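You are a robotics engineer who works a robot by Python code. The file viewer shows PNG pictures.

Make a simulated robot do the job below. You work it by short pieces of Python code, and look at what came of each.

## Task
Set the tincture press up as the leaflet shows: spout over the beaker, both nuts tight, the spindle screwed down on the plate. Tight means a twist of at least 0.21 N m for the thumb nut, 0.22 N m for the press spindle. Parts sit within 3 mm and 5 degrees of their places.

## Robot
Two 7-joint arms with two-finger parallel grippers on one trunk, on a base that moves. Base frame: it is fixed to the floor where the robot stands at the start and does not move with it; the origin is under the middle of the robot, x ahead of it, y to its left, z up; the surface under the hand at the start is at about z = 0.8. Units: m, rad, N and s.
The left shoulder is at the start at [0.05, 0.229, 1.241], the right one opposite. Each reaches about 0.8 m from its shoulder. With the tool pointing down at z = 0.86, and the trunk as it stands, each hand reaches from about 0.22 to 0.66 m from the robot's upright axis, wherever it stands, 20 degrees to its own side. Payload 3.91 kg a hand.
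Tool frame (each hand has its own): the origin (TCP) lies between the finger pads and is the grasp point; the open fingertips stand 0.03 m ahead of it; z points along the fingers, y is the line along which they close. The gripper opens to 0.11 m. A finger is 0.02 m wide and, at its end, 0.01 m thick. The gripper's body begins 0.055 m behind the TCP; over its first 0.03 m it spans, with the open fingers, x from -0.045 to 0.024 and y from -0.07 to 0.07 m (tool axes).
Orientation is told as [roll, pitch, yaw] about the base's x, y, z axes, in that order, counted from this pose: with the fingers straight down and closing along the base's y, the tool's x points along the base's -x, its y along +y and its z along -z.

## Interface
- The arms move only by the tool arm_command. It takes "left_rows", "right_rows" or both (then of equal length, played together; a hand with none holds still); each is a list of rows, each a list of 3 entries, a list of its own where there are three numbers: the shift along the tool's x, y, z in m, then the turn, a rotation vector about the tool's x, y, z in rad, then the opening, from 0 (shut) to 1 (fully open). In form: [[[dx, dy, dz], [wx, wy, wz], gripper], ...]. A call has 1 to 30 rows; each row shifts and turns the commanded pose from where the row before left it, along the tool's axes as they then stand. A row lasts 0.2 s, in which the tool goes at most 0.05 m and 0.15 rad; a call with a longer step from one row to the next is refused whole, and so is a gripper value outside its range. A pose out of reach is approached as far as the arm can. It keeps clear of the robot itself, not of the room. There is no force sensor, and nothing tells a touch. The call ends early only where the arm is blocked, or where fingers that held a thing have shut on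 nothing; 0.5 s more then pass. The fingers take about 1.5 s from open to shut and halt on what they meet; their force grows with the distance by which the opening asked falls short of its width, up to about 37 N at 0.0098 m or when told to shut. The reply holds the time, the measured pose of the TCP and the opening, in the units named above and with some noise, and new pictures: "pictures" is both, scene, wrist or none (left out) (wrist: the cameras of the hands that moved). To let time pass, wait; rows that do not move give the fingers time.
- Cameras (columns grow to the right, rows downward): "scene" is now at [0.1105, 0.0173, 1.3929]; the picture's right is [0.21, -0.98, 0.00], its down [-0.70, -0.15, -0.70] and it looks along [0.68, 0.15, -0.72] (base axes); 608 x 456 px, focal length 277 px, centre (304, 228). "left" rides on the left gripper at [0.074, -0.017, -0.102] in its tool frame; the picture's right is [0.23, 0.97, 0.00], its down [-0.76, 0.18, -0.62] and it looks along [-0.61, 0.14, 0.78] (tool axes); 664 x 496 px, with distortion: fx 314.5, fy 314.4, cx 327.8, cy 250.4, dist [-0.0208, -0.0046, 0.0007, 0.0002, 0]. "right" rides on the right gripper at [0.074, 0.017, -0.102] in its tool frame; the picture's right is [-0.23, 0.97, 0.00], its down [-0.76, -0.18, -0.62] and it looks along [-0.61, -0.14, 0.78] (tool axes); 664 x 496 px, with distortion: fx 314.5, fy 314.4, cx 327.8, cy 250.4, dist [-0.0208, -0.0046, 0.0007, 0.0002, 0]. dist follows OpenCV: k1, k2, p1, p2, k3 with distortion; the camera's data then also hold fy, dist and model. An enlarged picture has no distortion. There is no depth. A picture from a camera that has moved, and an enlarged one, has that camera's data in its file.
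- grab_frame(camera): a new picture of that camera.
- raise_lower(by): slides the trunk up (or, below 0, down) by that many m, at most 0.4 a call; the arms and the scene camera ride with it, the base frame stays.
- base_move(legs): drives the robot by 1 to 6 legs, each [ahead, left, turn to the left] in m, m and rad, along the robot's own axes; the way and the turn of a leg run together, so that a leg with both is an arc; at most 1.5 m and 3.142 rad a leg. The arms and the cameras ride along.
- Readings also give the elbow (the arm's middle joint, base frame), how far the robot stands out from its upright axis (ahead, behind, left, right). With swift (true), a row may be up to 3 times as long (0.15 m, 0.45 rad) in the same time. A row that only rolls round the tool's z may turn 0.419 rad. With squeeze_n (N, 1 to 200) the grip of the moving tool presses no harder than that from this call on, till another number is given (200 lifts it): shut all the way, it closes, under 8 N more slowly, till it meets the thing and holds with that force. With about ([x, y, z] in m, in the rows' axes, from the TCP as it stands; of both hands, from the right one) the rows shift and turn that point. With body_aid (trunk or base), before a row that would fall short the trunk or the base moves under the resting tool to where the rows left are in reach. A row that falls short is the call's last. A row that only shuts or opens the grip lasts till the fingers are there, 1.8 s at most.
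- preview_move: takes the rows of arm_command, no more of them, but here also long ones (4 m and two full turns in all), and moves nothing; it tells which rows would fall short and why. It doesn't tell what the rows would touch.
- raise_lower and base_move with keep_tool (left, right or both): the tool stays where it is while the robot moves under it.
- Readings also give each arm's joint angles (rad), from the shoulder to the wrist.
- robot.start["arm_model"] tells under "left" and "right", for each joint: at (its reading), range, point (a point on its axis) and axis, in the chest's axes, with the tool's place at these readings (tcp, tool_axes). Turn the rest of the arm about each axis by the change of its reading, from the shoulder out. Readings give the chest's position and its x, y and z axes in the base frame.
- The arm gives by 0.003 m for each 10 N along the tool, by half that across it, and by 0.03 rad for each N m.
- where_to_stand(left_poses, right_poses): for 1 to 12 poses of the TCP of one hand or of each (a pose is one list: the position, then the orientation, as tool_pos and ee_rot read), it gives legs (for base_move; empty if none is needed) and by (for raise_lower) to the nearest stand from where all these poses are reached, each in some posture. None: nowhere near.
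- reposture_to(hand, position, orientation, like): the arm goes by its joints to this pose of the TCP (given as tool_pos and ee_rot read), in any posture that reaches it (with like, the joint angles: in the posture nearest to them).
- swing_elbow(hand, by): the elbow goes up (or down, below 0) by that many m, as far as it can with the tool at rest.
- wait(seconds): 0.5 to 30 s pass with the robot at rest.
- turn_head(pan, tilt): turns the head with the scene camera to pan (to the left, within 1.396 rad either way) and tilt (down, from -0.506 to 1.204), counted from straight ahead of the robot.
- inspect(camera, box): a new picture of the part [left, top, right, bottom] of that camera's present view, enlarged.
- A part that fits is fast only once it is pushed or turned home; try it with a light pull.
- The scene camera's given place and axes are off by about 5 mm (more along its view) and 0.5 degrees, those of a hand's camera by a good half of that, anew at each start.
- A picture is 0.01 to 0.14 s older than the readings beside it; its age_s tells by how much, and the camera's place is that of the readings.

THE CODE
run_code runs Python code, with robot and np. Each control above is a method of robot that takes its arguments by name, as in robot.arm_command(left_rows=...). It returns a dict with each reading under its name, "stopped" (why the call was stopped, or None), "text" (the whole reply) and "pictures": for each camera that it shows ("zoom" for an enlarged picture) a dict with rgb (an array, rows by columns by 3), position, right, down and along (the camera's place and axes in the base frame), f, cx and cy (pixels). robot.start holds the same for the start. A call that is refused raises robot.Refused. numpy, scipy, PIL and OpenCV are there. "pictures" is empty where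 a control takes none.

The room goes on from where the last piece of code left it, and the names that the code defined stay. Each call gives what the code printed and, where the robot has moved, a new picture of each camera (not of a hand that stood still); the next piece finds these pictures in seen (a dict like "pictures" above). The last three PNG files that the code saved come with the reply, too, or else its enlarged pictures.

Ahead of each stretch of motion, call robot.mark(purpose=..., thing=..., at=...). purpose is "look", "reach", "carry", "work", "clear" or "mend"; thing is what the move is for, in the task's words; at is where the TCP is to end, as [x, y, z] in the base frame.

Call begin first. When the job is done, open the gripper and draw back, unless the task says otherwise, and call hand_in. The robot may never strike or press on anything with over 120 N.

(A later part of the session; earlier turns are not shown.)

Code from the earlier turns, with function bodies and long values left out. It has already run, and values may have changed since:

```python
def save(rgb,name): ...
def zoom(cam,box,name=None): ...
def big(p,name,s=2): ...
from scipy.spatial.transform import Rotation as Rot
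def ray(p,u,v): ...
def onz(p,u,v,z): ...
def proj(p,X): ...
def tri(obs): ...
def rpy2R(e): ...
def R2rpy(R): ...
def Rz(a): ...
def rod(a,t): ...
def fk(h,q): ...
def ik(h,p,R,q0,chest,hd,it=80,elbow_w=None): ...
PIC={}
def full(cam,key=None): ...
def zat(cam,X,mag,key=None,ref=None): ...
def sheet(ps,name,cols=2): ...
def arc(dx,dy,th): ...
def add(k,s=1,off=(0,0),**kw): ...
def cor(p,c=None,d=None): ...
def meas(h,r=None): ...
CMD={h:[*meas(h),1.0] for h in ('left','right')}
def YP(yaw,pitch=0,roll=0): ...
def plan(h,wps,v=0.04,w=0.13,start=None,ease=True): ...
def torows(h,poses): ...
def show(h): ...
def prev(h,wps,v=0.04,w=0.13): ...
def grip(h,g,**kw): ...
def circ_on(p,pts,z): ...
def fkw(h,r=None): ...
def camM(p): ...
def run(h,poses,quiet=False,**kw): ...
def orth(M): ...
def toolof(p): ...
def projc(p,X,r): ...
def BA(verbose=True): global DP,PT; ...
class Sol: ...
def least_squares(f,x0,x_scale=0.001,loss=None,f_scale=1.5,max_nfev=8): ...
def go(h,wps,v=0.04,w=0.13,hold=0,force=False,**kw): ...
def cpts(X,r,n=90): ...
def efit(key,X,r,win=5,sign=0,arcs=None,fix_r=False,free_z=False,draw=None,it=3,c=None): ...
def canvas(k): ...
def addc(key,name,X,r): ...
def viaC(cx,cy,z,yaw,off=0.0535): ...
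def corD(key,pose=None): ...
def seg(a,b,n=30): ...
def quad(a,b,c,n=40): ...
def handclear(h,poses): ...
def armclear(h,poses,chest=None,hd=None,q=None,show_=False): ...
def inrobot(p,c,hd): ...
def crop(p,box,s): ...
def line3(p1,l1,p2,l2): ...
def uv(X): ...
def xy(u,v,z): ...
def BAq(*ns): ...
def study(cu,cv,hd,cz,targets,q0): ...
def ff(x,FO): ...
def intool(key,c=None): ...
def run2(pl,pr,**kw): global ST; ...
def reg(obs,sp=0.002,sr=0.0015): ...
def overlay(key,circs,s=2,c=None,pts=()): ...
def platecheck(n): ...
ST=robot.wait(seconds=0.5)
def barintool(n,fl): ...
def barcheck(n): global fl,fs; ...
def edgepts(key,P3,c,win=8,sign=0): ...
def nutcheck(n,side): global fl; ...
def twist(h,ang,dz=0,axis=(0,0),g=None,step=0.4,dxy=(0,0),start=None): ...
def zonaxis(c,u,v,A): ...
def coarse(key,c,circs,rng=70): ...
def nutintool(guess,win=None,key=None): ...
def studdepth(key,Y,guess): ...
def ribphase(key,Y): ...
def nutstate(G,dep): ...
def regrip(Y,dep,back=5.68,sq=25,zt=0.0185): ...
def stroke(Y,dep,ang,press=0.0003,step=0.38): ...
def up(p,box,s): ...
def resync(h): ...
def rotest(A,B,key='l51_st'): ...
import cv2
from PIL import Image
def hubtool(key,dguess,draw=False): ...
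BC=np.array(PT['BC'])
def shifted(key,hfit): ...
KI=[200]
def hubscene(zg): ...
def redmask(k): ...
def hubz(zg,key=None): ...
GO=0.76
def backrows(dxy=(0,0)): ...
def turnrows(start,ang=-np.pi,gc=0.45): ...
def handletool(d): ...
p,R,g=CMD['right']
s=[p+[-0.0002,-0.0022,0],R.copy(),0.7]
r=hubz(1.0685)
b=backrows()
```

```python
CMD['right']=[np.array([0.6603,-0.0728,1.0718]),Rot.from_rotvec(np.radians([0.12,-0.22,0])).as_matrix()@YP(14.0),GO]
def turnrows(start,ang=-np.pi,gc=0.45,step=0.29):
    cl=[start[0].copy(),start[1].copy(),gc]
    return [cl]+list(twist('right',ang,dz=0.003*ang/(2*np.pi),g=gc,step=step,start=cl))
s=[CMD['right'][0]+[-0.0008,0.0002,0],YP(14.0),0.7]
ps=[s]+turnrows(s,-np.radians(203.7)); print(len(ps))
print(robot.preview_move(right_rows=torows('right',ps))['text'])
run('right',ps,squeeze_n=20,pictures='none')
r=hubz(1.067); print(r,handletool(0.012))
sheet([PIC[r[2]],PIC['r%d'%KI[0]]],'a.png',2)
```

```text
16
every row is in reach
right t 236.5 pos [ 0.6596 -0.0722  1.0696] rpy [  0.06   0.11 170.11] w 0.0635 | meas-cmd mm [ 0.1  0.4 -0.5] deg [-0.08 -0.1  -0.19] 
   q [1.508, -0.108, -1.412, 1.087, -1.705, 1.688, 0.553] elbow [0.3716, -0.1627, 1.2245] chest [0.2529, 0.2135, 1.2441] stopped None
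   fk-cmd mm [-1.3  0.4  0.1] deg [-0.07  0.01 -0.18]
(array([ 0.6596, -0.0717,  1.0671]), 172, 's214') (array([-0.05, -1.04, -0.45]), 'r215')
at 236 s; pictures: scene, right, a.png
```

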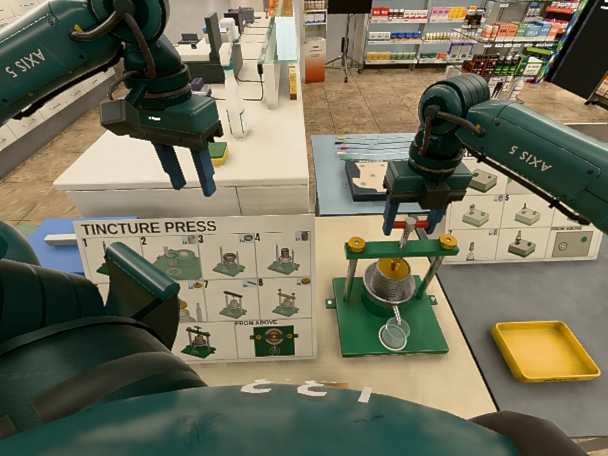

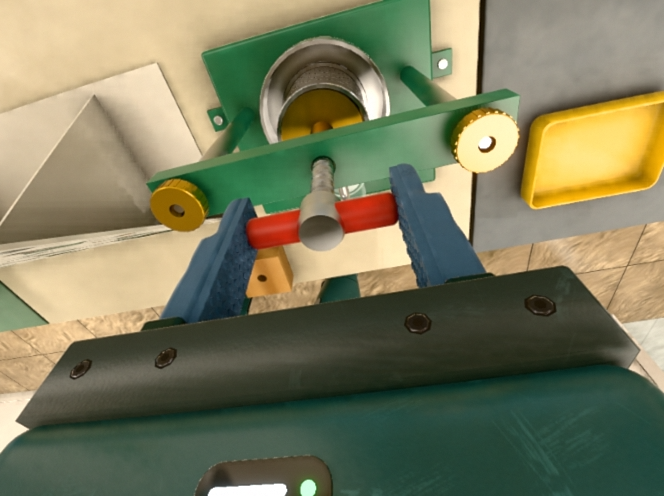

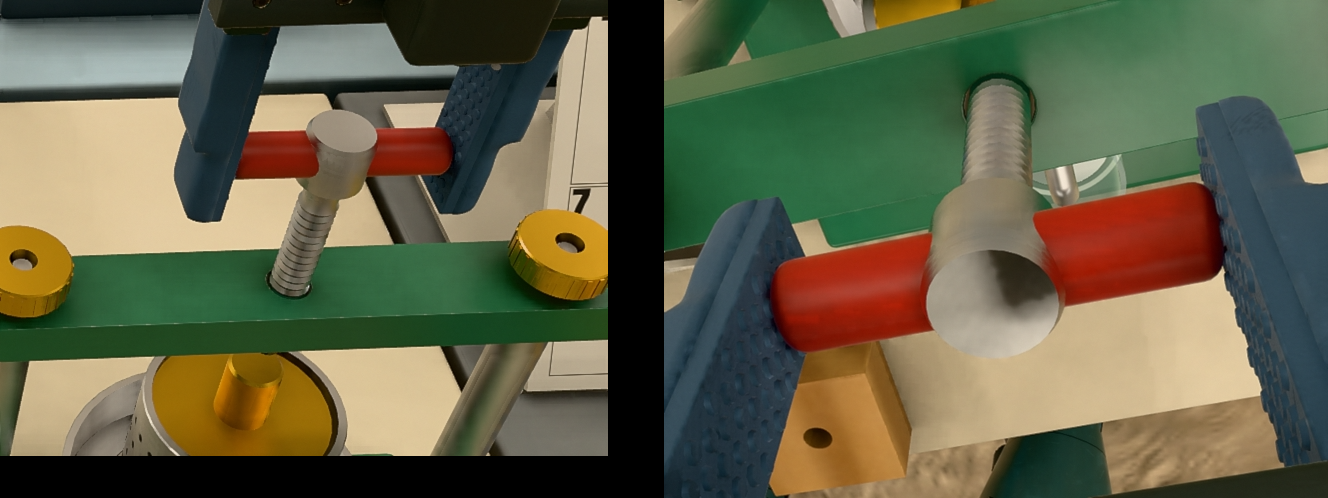

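```python
def yawlag():
    return np.degrees((ST['right_ee_rot'][2]-R2rpy(CMD['right'][1])[2]+np.pi)%(2*np.pi)-np.pi)
def cycle(zh,ang=np.pi,sq=16):
    b=backrows(); ps=b+turnrows(b[-1],-ang)
    run('right',ps,squeeze_n=sq,pictures='none')
    if ST['stopped']: return None
    r=hubz(zh-0.0015); h=handletool(0.012); print('   hub',r,'handle',h,'lag',round(yawlag(),2))
    return r,h
zh=1.0671; TOT=540
for i in range(3):
    o=cycle(zh)
    if o is None: break
    TOT+=180; mv=zh-o[0][0][2]; zh=o[0][0][2]
    if mv<0.0011 or abs(o[1][0][2]+0.45)>1.0 or yawlag()>0.3: break
print(TOT)
zat('scene',BC+[0,0,-0.035],6,'s75')
sheet([PIC['s75'],PIC['r%d'%KI[0]]],'a.png',2)
```

```text
right t 243.5 pos [ 0.6605 -0.0721  1.0682] rpy [  0.06   0.4  170.05] w 0.0635 | meas-cmd mm [ 1.   0.5 -0.4] deg [-0.12 -0.39 -0.25] 
   q [1.515, -0.105, -1.428, 1.091, -1.695, 1.672, 0.559] elbow [0.3742, -0.1664, 1.2312] chest [0.253, 0.2137, 1.2435] stopped None
   fk-cmd mm [-0.5  0.4 -0.1] deg [-0.22 -0.35 -0.35]
   hub (array([ 0.6596, -0.0717,  1.0656]), 171, 's216') handle (array([-0.92, -1.07, -0.71]), 'r217') lag -0.25
right t 250.5 pos [ 0.6576 -0.0729  1.0673] rpy [  0.06   0.46 170.17] w 0.0635 | meas-cmd mm [-1.9 -0.3  0.2] deg [-0.13 -0.44 -0.13] 
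   q [1.508, -0.101, -1.421, 1.1, -1.702, 1.677, 0.559] elbow [0.3747, -0.165, 1.2256] chest [0.253, 0.2136, 1.2433] stopped None
   fk-cmd mm [-2.   0.6  0.3] deg [-0.13 -0.28 -0.14]
   hub (array([ 0.6596, -0.0717,  1.0641]), 166, 's218') handle (array([ 0.63, -1.09, -1.33]), 'r219') lag -0.13
right t 257.5 pos [ 0.6609 -0.073   1.0649] rpy [  0.06   0.46 170.17] w 0.0635 | meas-cmd mm [ 1.4 -0.4 -0.7] deg [-0.13 -0.44 -0.13] 
   q [1.501, -0.105, -1.415, 1.093, -1.712, 1.676, 0.555] elbow [0.3767, -0.1661, 1.2262] chest [0.2554, 0.2129, 1.2428] stopped None
   fk-cmd mm [ 1.9 -0.1 -0.3] deg [-0.06 -0.43 -0.16]
   hub (array([ 0.6596, -0.0717,  1.0625]), 171, 's220') handle (array([-0.37, -0.94, -1.58]), 'r221') lag -0.13
1080
at 258 s; pictures: scene, right, a.png
```

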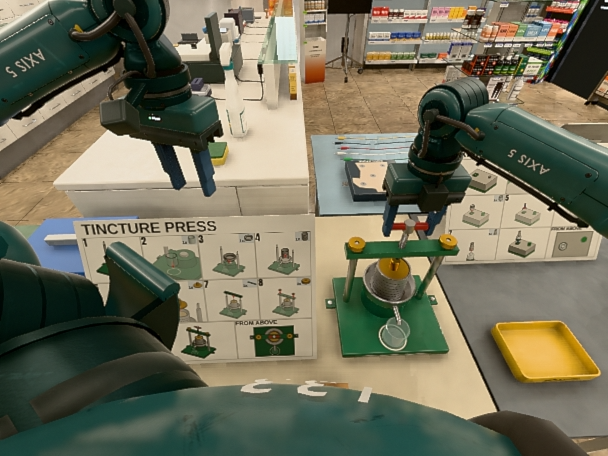

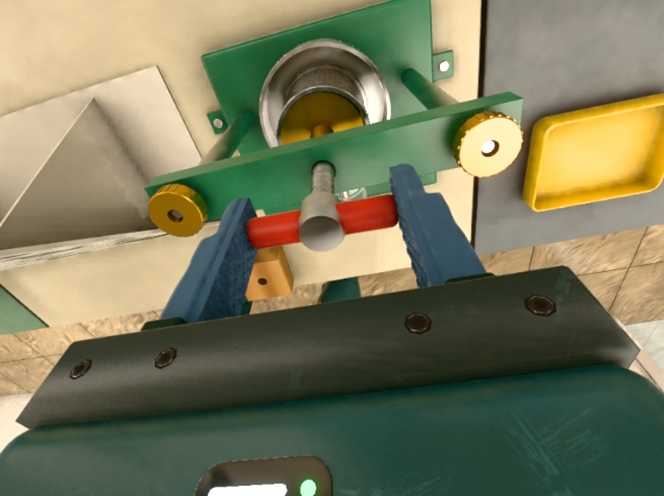

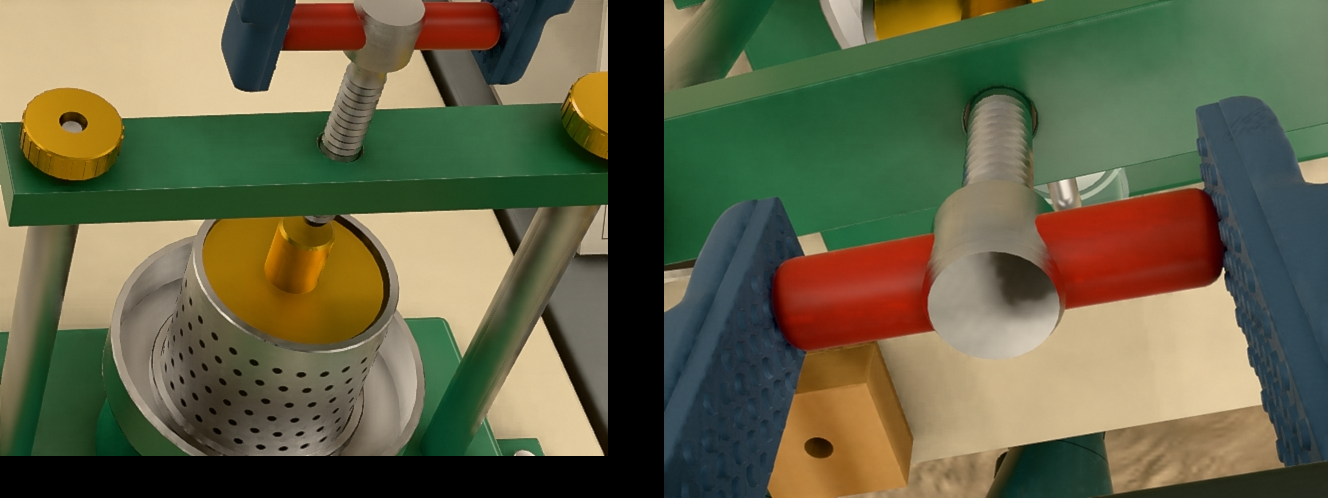

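```python
im=PIC['s75']['rgb'][190:310,240:380]
Image.fromarray(im).resize((140*8,120*8),Image.BICUBIC).save('a.png')
efit('s75',np.array([BC[0],BC[1],0.963]),0.0082,win=4,arcs=[(0,180)])
```

```text
s75 [ 0.6582 -0.0695  0.963 ] r 0.00799 inl 83 / 89
at 258 s; pictures: a.png
```

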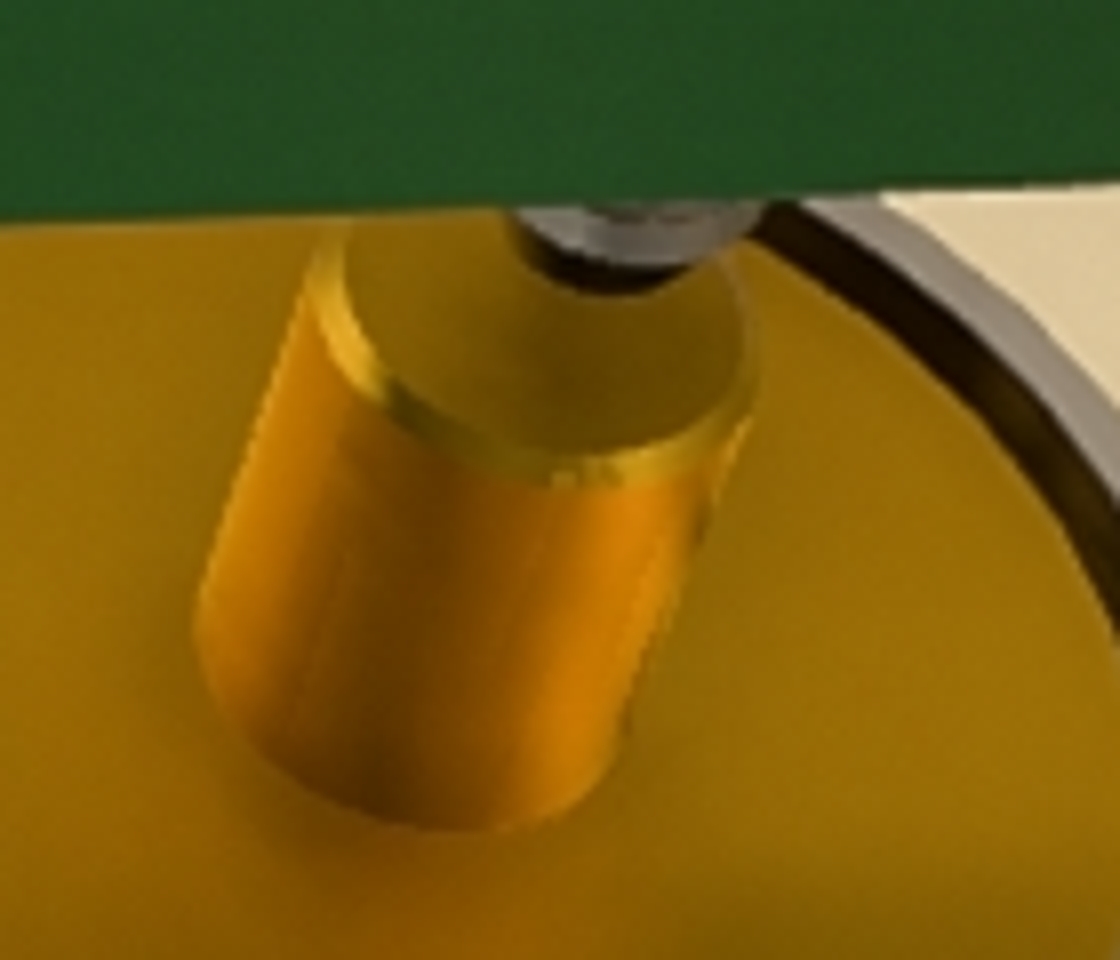

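```python
c=cor(PIC['s75'])
def cv(P): return (np.array(P,float)+0.5)/8-0.5+[240,190]
tip=cv([(522,245),(535,268),(565,287),(610,297),(655,291),(685,272)])
knob=cv([(345,280),(362,345),(420,410),(500,447),(580,456),(660,440),(725,395),(745,340)])
for z in (0.961,0.962,0.963,0.964,0.965,0.966,0.967,0.968):
    print(z,'tip',circ_on(c,tip,z)[:2],'knob',circ_on(c,knob,z)[:2])
```

```text
0.961 tip (array([ 0.6627, -0.0745,  0.961 ]), np.float64(0.0036119414569153545)) knob (array([ 0.6596, -0.0704,  0.961 ]), np.float64(0.00802428337205642))
0.962 tip (array([ 0.662 , -0.0739,  0.962 ]), np.float64(0.00360356390524662)) knob (array([ 0.6589, -0.0698,  0.962 ]), np.float64(0.008005671816744322))
0.963 tip (array([ 0.6613, -0.0734,  0.963 ]), np.float64(0.003595186353520514)) knob (array([ 0.6582, -0.0692,  0.963 ]), np.float64(0.007987060261398041))
0.964 tip (array([ 0.6606, -0.0728,  0.964 ]), np.float64(0.003586808801919572)) knob (array([ 0.6576, -0.0687,  0.964 ]), np.float64(0.007968448706052443))
0.965 tip (array([ 0.6599, -0.0722,  0.965 ]), np.float64(0.0035784312502909997)) knob (array([ 0.6569, -0.0681,  0.965 ]), np.float64(0.007949837150701314))
0.966 tip (array([ 0.6592, -0.0716,  0.966 ]), np.float64(0.0035700536986586554)) knob (array([ 0.6562, -0.0675,  0.966 ]), np.float64(0.007931225595376765))
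0.967 tip (array([ 0.6585, -0.071 ,  0.967 ]), np.float64(0.0035616761470992236)) knob (array([ 0.6555, -0.0669,  0.967 ]), np.float64(0.00791261404002544))
0.968 tip (array([ 0.6578, -0.0705,  0.968 ]), np.float64(0.003553298595388037)) knob (array([ 0.6548, -0.0664,  0.968 ]), np.float64(0.007894002484701972))
at 258 s; pictures: none, as the robot has not moved
```

```python
def backrows(dxy=(0,0),ang=np.radians(179.3)):
    p,R,g=CMD['right']
    op=[p.copy(),R.copy(),GO]
    return [op]+list(twist('right',ang,dz=0,g=GO,step=0.39,dxy=dxy,start=op))
for i,a in enumerate([179.3,176]):
    o=cycle(zh,np.radians(a))
    if o is None: break
    TOT+=a+0.7; mv=zh-o[0][0][2]; zh=o[0][0][2]
    if mv<0.0011 or o[1][0][2]>0.8 or yawlag()>0.3: break
print(TOT)
zat('scene',BC+[0,0,-0.035],6,'s76')
sheet([PIC['s76'],PIC['r%d'%KI[0]]],'a.png',2)
Image.fromarray(PIC['s76']['rgb'][190:310,240:380]).resize((140*8,120*8),Image.BICUBIC).save('b.png')
```

```text
right t 264.8 pos [ 0.6612 -0.073   1.0646] rpy [  0.17   0.06 170.17] w 0.0635 | meas-cmd mm [ 1.7 -0.4  0.5] deg [-0.18 -0.03 -0.13] 
   q [1.506, -0.11, -1.433, 1.082, -1.698, 1.667, 0.55] elbow [0.3748, -0.1654, 1.2293] chest [0.2553, 0.2134, 1.2463] stopped None
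   fk-cmd mm [2.3 0.8 1.7] deg [-0.09 -0.07 -0.05]
   hub (array([ 0.6596, -0.0716,  1.0611]), 162, 's222') handle (array([ 0.16, -0.82, -1.03]), 'r223') lag -0.13
right t 272.0 pos [ 0.659  -0.0721  1.0635] rpy [  0.23   0.29 174.18] w 0.0636 | meas-cmd mm [-0.5  0.5  0.9] deg [-0.26 -0.26  0.58] 
   q [1.506, -0.105, -1.429, 1.096, -1.702, 1.67, 0.489] elbow [0.3747, -0.1661, 1.226] chest [0.2537, 0.2118, 1.243] stopped None
   fk-cmd mm [-0.5 -0.2  1.3] deg [-0.21 -0.27  0.6 ]
   hub (array([ 0.6596, -0.0716,  1.0595]), 163, 's224') handle (array([ 1.38, -0.76, -0.12]), 'r225') lag 0.58
1436.7
at 272 s; pictures: scene, right, a.png, b.png
```

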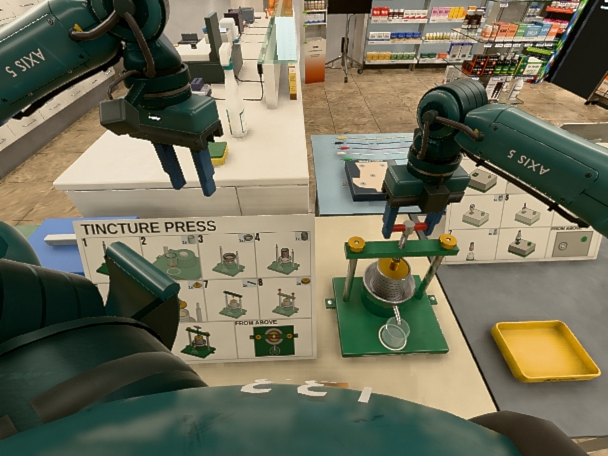

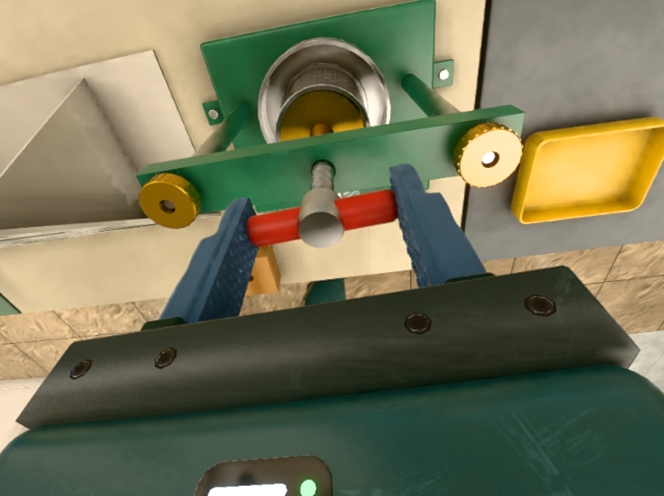

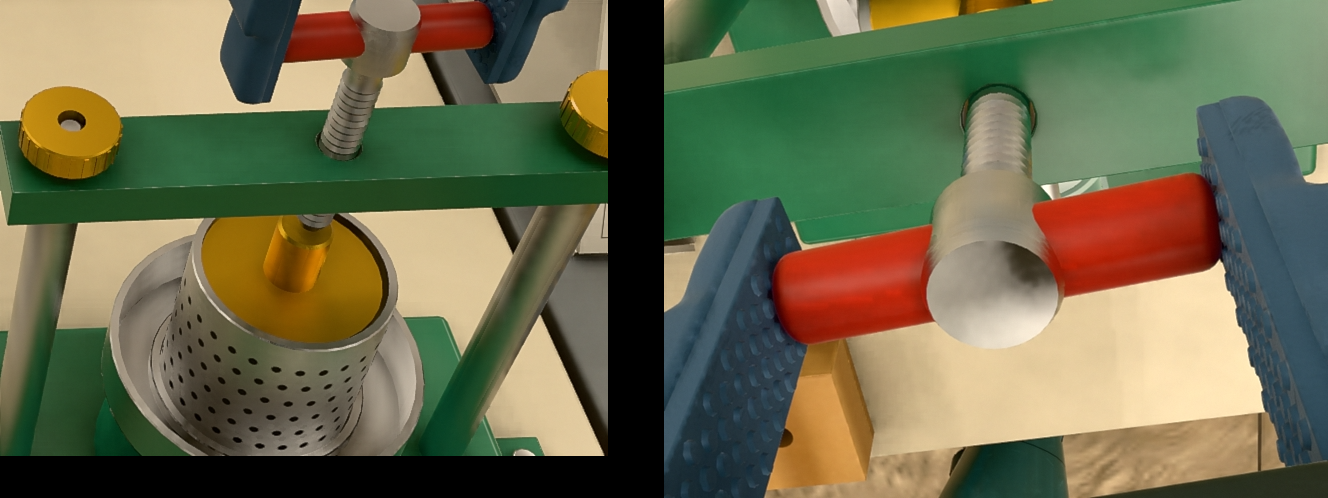

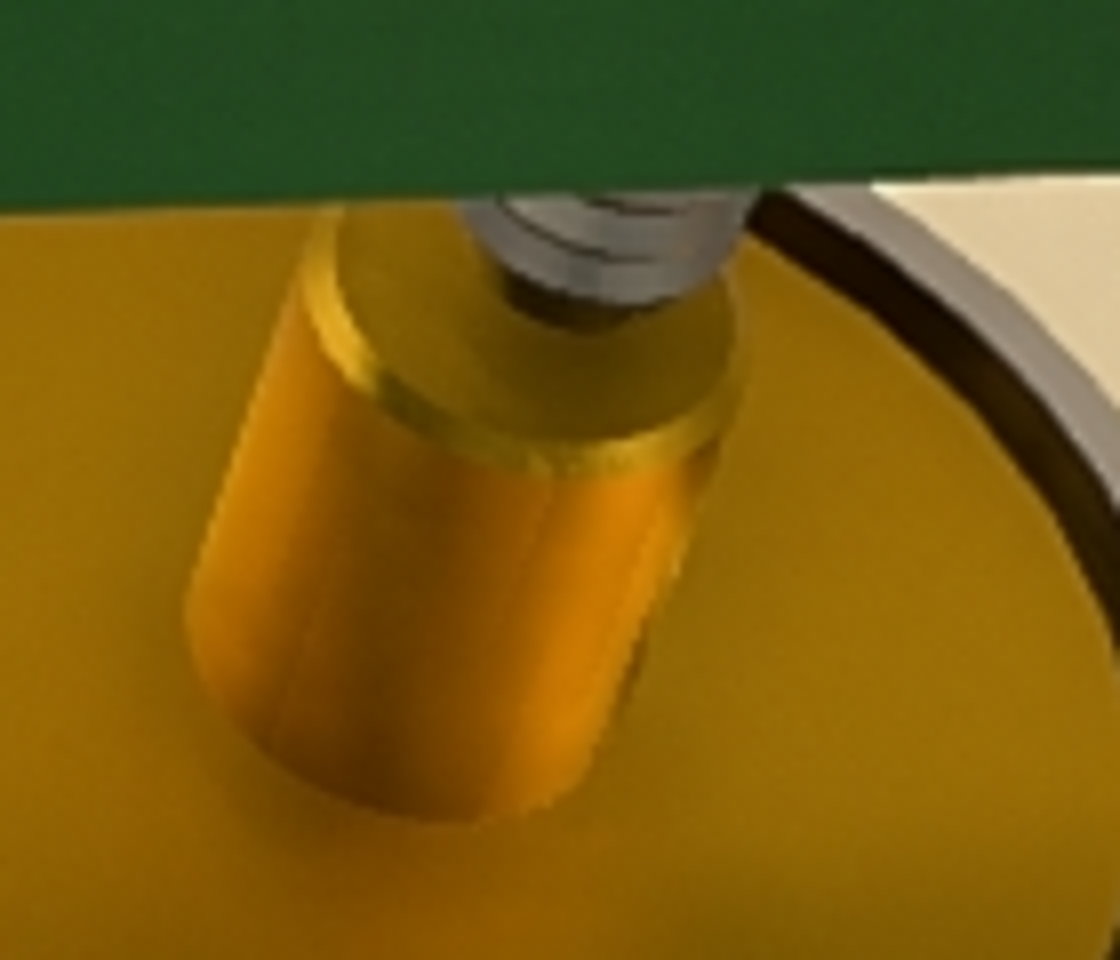

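```python
def nudge(deg,**kw):
    p,R,g=CMD['right']; n=max(2,int(np.ceil(deg/4)))
    ps=[[p.copy(),Rz(-np.radians(deg)*(i+1)/n)@R,g] for i in range(n)]
    run('right',ps+[ps[-1]],pictures='none',**kw)
    h=handletool(0.012); y=np.degrees(ST['right_ee_rot'][2])
    print('   lag',round(yawlag(),2),'handle',h,'abs handle yaw',round(y+h[0][2],2))
print(np.round(Rz(0.1),3))
print('before: abs',np.degrees(ST['right_ee_rot'][2])+handletool(0.012)[0][2])
nudge(6)
sheet([PIC['r%d'%KI[0]]],'a.png',1)
```

```text
[[ 0.995 -0.1    0.   ]
 [ 0.1    0.995  0.   ]
 [ 0.     0.     1.   ]]
before: abs 174.05916971977027
right t 272.6 pos [ 0.6594 -0.0721  1.0634] rpy [ -0.06   0.29 168.62] w 0.0637 | meas-cmd mm [-0.1  0.5  0.8] deg [-0.   -0.29  1.02] 
   q [1.504, -0.106, -1.428, 1.091, -1.703, 1.669, 0.583] elbow [0.3754, -0.1643, 1.229] chest [0.2533, 0.2123, 1.243] stopped None
   fk-cmd mm [-0.3 -0.3  0.9] deg [-0.13 -0.28  0.99]
   lag 1.02 handle (array([ 0.9 , -0.73,  1.13]), 'r227') abs handle yaw 169.75
at 273 s; pictures: scene, right, a.png
```

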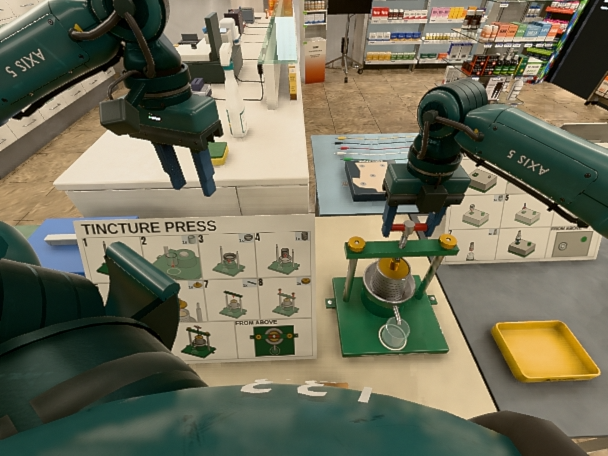

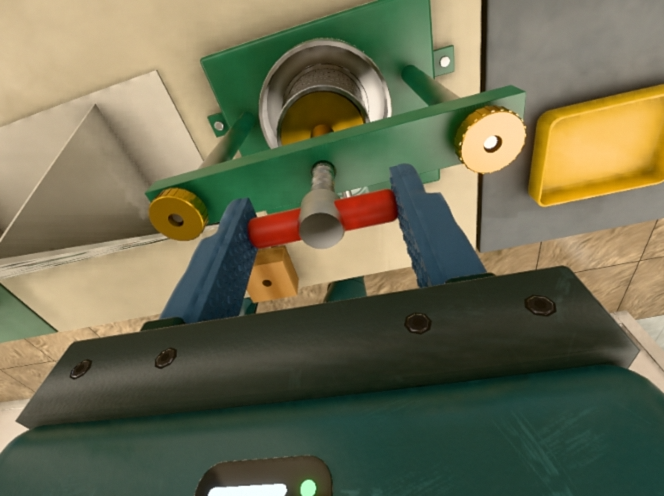

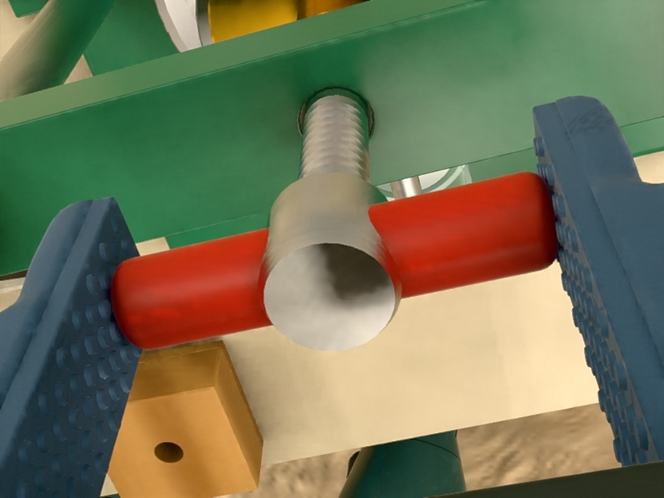

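```python
nudge(3)
def baryaw(n=3):
    """crossbar direction in the tool frame from the wrist camera (nut centres)"""
    import io,contextlib
    out=[]
    for i in range(n):
        C=[]
        for X in (np.array([0.674,0.0132,1.016]),np.array([0.6455,-0.1543,1.016])):
            zat('right',X,4,'rtmp')
            with contextlib.redirect_stdout(io.StringIO()): r=efit('rtmp',X,0.0043,win=10)
            u,v=np.ravel(proj(cor(PIC['rtmp']),r[0])); C.append(onz(intool('rtmp'),u,v,1.0634-1.016))
        d=C[1]-C[0]; out.append(np.degrees(np.arctan2(d[0],d[1])))
    return np.round(out,2)
full('right','r180'); L1=dict(ST)
zat('right',(490,140),4,'r181');zat('right',(180,218),4,'r182')
sheet([PIC['r181'],PIC['r182']],'a.png',2)
```

```text
right t 273.3 pos [ 0.6588 -0.0723  1.0632] rpy [ -0.29   0.   165.53] w 0.0639 | meas-cmd mm [-0.7  0.3  0.6] deg [ 0.28 -0.07  0.93] 
   q [1.503, -0.105, -1.424, 1.089, -1.7, 1.674, 0.634] elbow [0.3754, -0.1643, 1.229] chest [0.2537, 0.2122, 1.2429] stopped None
   fk-cmd mm [-0.7 -0.7  1.1] deg [ 0.15 -0.02  0.9 ]
   lag 0.93 handle (array([ 1.39, -0.88,  4.05]), 'r228') abs handle yaw 169.58
at 273 s; pictures: scene, right, a.png
```

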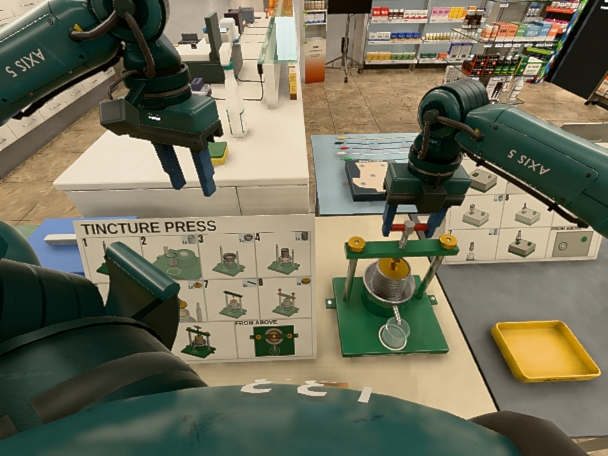

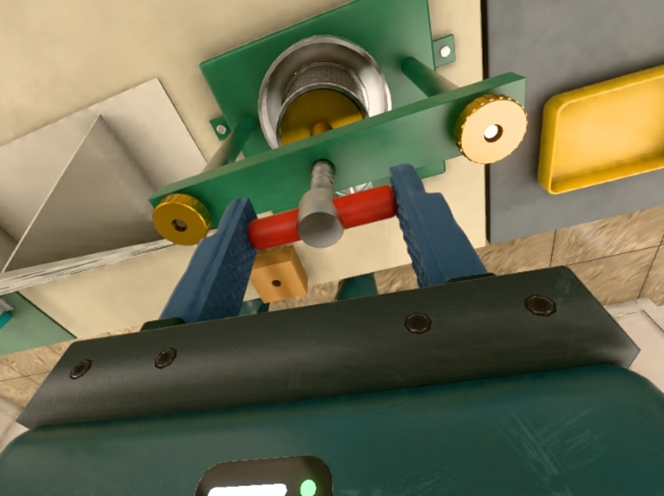

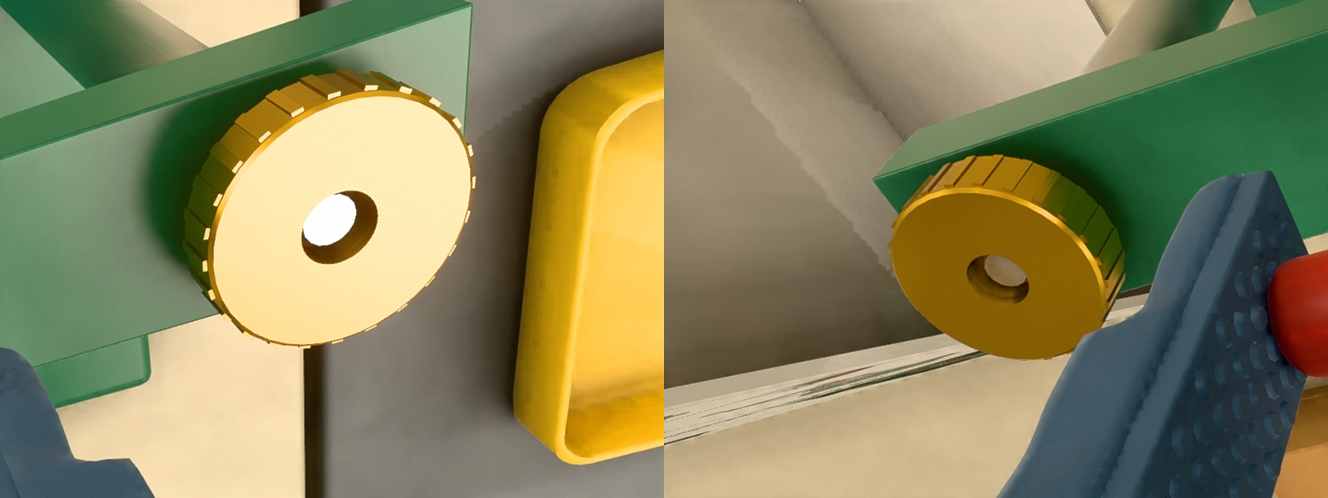

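```python
robot.mark(purpose='clear',thing='press spindle',at=[0.50,-0.17,1.13])
grip('right',GO,pictures='none')
print('spring-back deg',np.degrees(L1['right_ee_rot'][2]-ST['right_ee_rot'][2]),'J7',ST['right_joint angles'][6]-L1['right_joint angles'][6])
h=handletool(0.012); print(h,'abs',np.degrees(ST['right_ee_rot'][2])+h[0][2])
zat('scene',BC+[0,0,-0.035],6,'s77')
sheet([PIC['s77'],PIC['r%d'%KI[0]]],'a.png',2)
```

```text
right t 274.1 pos [ 0.6588 -0.0721  1.0633] rpy [ -0.17  -0.11 164.5 ] w 0.0838 | meas-cmd mm [-0.7  0.5  0.7] deg [ 0.2   0.06 -0.1 ] 
   q [1.503, -0.106, -1.424, 1.089, -1.7, 1.674, 0.651] elbow [0.3754, -0.1643, 1.229] chest [0.2537, 0.2122, 1.243] stopped None
   fk-cmd mm [-0.6 -0.2  1.3] deg [ 0.15 -0.02 -0.02]
spring-back deg 1.03132403123547 J7 0.017000000000000015
(array([ 1.44, -0.57,  5.09]), 'r229') abs 169.58618298205934
at 274 s; pictures: scene, right, a.png
```

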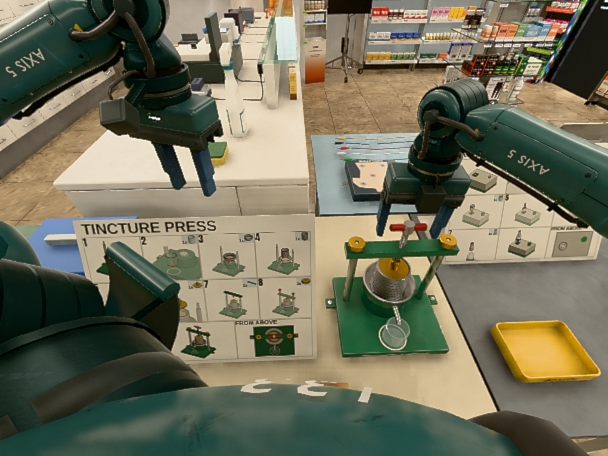

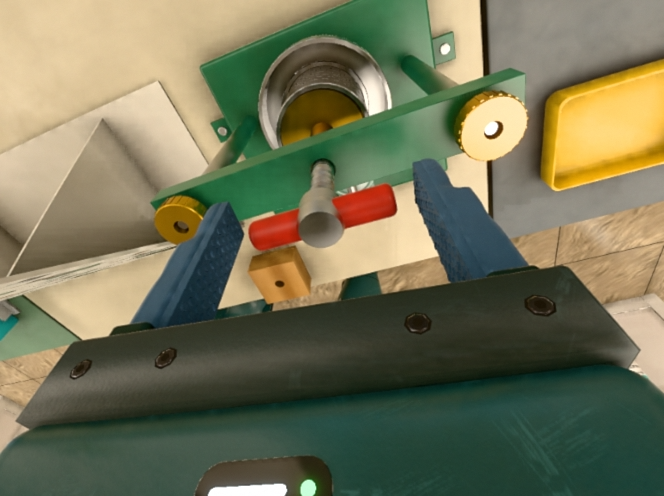

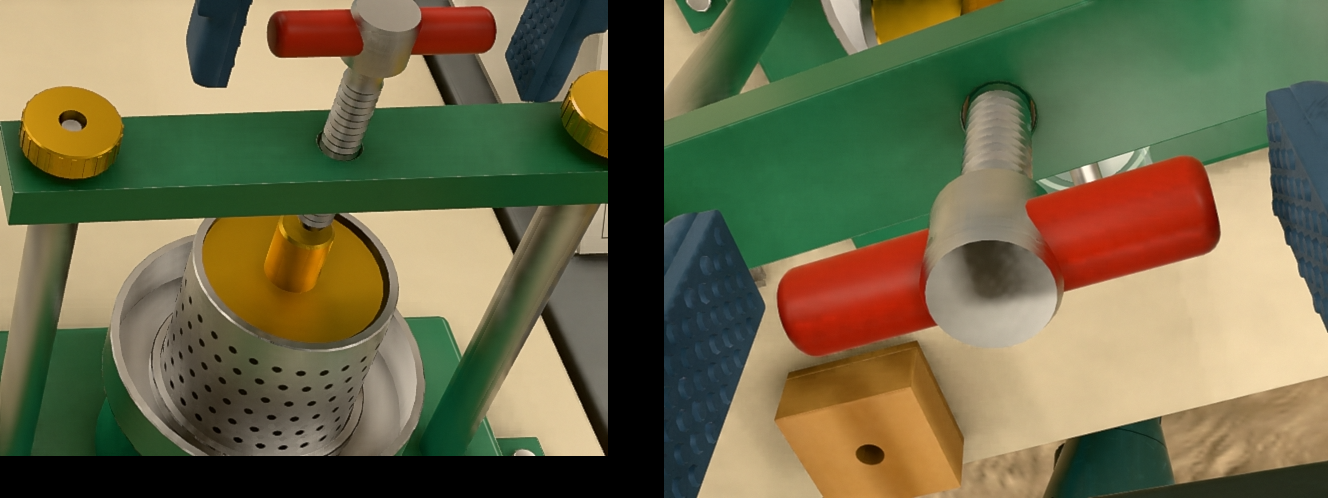

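```python
zat('right',np.array([BC[0],BC[1],0.945]),4,'r183')
p=CMD['right'][0]
pr=plan('right',[(p+[0,0,0.04],None,None),(np.array([0.60,-0.10,1.125]),YP(-175),None),(np.array([0.48,-0.16,1.13]),YP(-120),None)],v=0.03,w=0.13)
print(len(pr),handclear('right',pr),armclear('right',pr)); print([np.round(q[0],3) for q in pr][:5], [round(np.degrees(R2rpy(q[1])[2])) for q in pr])
t=robot.preview_move(right_rows=torows('right',pr))['text']; print(t)
assert 'every row is in reach' in t and len(pr)<20
robot.mark(purpose='clear',thing='press spindle',at=[0.48,-0.16,1.13])
run('right',pr,pictures='none')
full('scene','s78'); full('right','r184')
zat('scene',(398,292),3,'s79'); zat('scene',BC+[0,0,-0.02],5,'s80')
Image.fromarray(PIC['s79']['rgb']).resize((1216,912),Image.LANCZOS).save('a.png')
sheet([PIC['s80'],PIC['r183']],'b.png',2)
```

```text
13 {'studL': (0.04, 4), 'studR': (0.037, 4)} ({}, array([ 1.5338,  0.5288, -1.2788,  1.8253, -1.5324,  1.8433, -0.5517]))
[array([ 0.66 , -0.073,  1.077]), array([ 0.658, -0.073,  1.106]), array([ 0.637, -0.083,  1.118]), array([ 0.615, -0.093,  1.123]), array([ 0.596, -0.102,  1.125])] [165, 165, 172, 179, -173, -166, -159, -152, -144, -137, -130, -123, -120]
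every row is in reach
right t 277.2 pos [ 0.4779 -0.16    1.1302] rpy [   0.23    0.29 -119.86] w 0.0838 | meas-cmd mm [-2.1  0.   0.2] deg [ 0.13 -0.34  0.14] 
   q [1.62, 0.56, -1.379, 1.838, -1.471, 1.765, -0.559] elbow [0.2087, -0.2785, 1.2608] chest [0.2552, 0.2139, 1.2421] stopped None
   fk-cmd mm [-2.   1.1  0.5] deg [ 0.14 -0.2   0.13]
at 277 s; pictures: scene, right, a.png, b.png
```

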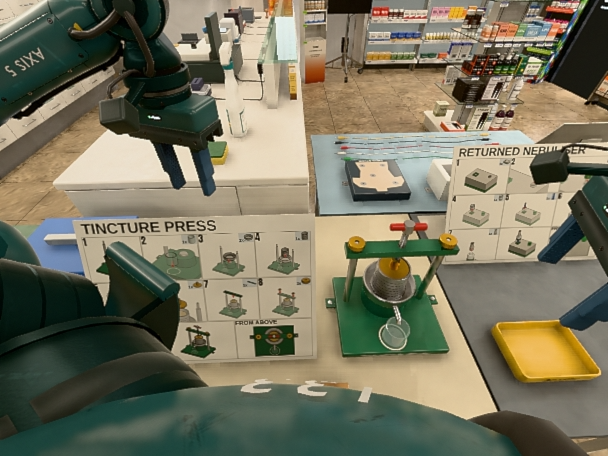

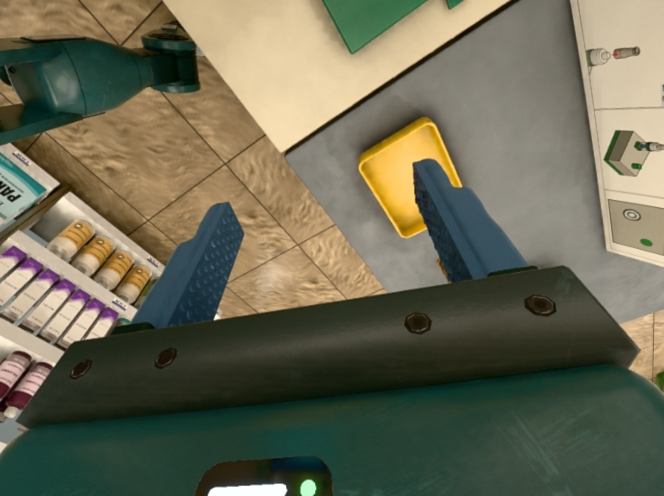

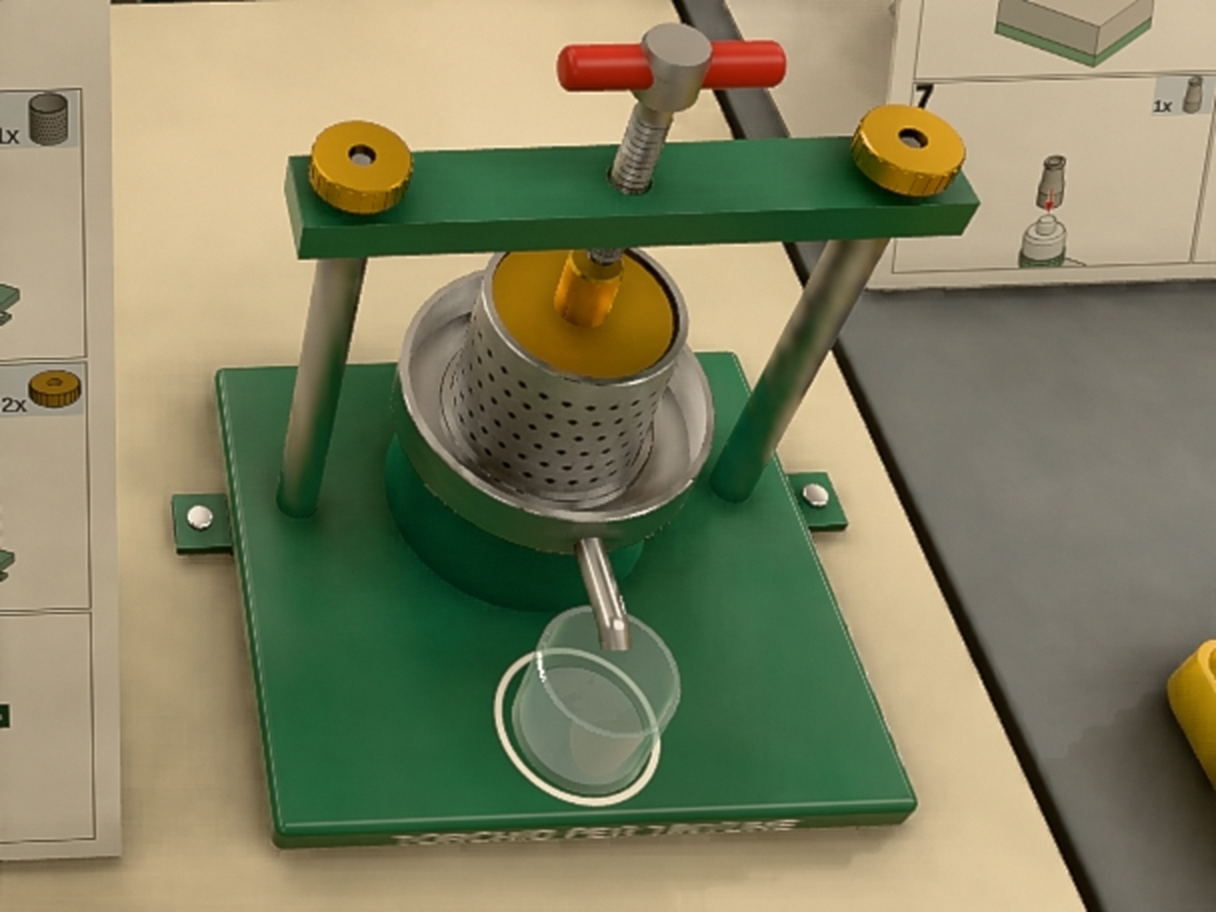

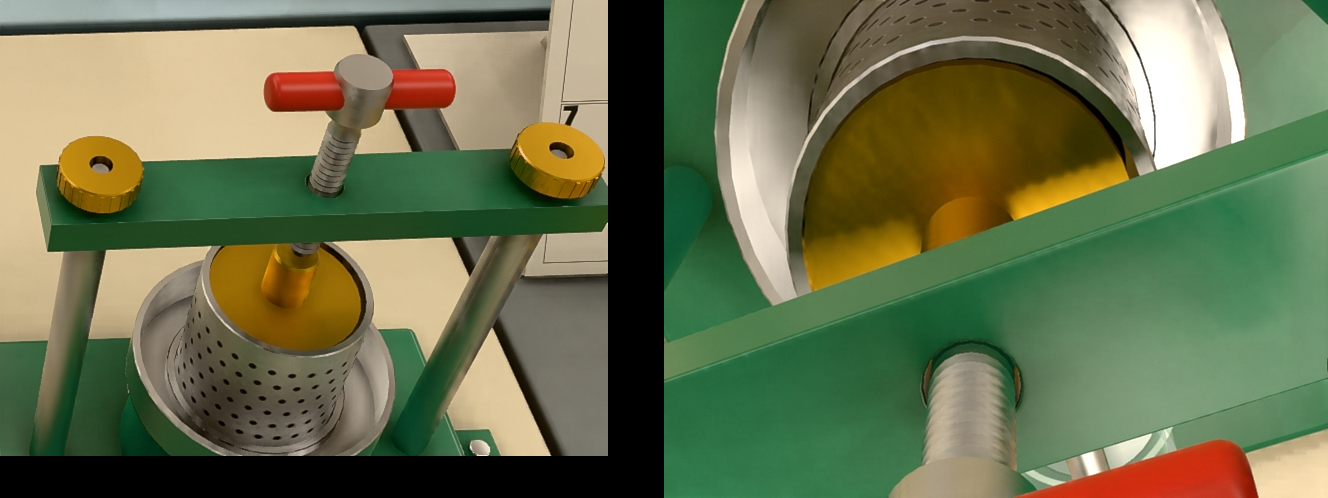

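```python
B0=np.array(PT['boss'])[:2]
# register each wrist picture on the crossbar hole
for k in ('r179','r183','r178'):
    hh=efit(k,BC,0.0068,win=5,arcs=[(170,360),(0,10)],fix_r=True)
    c=shifted(k,hh[0]); PIC[k+'c']=c
c179=PIC['r179c']; c183=PIC['r183c']
kb179=np.array([(944,215),(950,190),(968,168),(990,157),(1015,153),(1045,160),(1070,178),(1084,203)],float)-[664,0]
kb179[:,0]+=0
kb183=np.array([(928,222),(938,207),(955,198),(972,195),(992,199),(1008,209)],float)-[664,0]
zat('scene',BC+[0,0,-0.035],6,'s81')
hs=efit('s76',BC,0.0068,win=3,arcs=[(0,200)],fix_r=True); cs_=shifted('s76',hs[0])
kbs=cv([(185,620),(205,690),(265,765),(350,810),(440,823),(520,815),(575,785)])
for z in (0.934,0.936,0.938,0.940):
    print(z,[ (np.round((circ_on(c,P,z)[0][:2]-B0)*1000,1),round(circ_on(c,P,z)[1]*1000,2)) for c,P in ((c179,kb179),(c183,kb183),(cs_,kbs))])
zat('scene',(395,325),6,'s82')
efit('s81',np.array([B0[0],B0[1],0.939]),0.032,win=3,arcs=[(0,200),(330,360)])
print({k:np.round(v,4) for k,v in PT.items()})
sheet([PIC['s81'],PIC['s82']],'a.png',2)
```

```text
r179 [ 0.6603 -0.0713  1.0013] r 0.00680 inl 78 / 100
r183 [ 0.6591 -0.0701  1.0013] r 0.00680 inl 77 / 100
r178 [ 0.6607 -0.0717  1.0013] r 0.00680 inl 77 / 100
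s76 [ 0.6597 -0.0718  1.0013] r 0.00680 inl 91 / 104
0.934 [(array([0.2, 1.2]), np.float64(8.94)), (array([-2.1,  1.7]), np.float64(9.36)), (array([ 1.9, -0.7]), np.float64(8.95))]
0.936 [(array([-0.4,  1.2]), np.float64(8.87)), (array([-1.6,  1.4]), np.float64(9.27)), (array([0.6, 0.4]), np.float64(8.91))]
0.938 [(array([-1.1,  1.2]), np.float64(8.79)), (array([-1.,  1.]), np.float64(9.19)), (array([-0.8,  1.5]), np.float64(8.87))]
0.94 [(array([-1.7,  1.2]), np.float64(8.72)), (array([-0.4,  0.7]), np.float64(9.11)), (array([-2.1,  2.6]), np.float64(8.83))]
s81 [ 0.66   -0.0697  0.939 ] r 0.03260 inl 85 / 118
{'bag': array([0.955 , 0.2303, 0.8626]), 'barC': array([0.8836, 0.2919, 0.8153]), 'barL': array([0.8965, 0.3758, 0.8156]), 'basket': array([ 0.7833, -0.1743,  0.8701]), 'basketF': array([ 0.6588, -0.0706,  0.9402]), 'beaker': array([ 0.8901, -0.1972,  0.8444]), 'boss': array([ 0.6597, -0.0706,  0.8664]), 'knob': array([0.5112, 0.2625, 0.8303]), 'lugL': array([0.6802, 0.0497, 0.8091]), 'lugR': array([ 0.6393, -0.1908,  0.809 ]), 'nut1': array([0.9524, 0.1533, 0.8159]), 'nut2': array([0.9932, 0.3176, 0.8164]), 'pan': array([ 0.8409, -0.0537,  0.8352]), 'panF': array([ 0.659 , -0.0708,  0.8918]), 'panring': array([ 0.8424, -0.0544,  0.818 ]), 'ped': array([ 0.6597, -0.0706,  0.8593]), 'ring': array([ 0.5692, -0.0552,  0.8191]), 'shL': array([0.674 , 0.0131, 0.9853]), 'shR': array([ 0.6455, -0.1543,  0.9853]), 'sp': array([0.4727, 0.1088, 0.9033]), 'spout': array([0.8248, 0.0349, 0.8156]), 'studL': array([0.674 , 0.0132, 1.0132]), 'studR': array([ 0.6455, -0.1543,  1.0132]), 'BC': array([ 0.6599, -0.0713,  1.0013])}
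at 277 s; pictures: a.png
```

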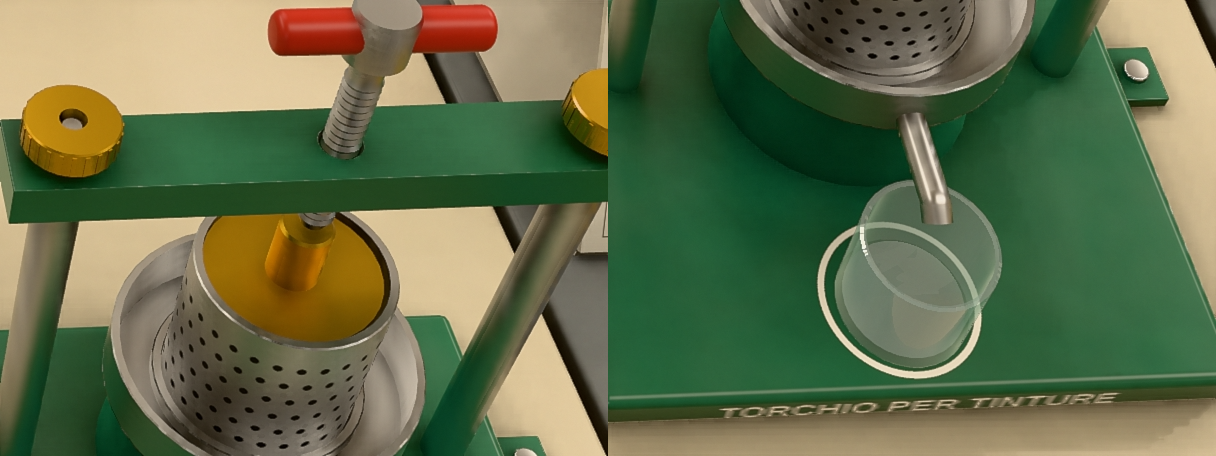

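Request:
hand_in()

```text
Handed in.
```

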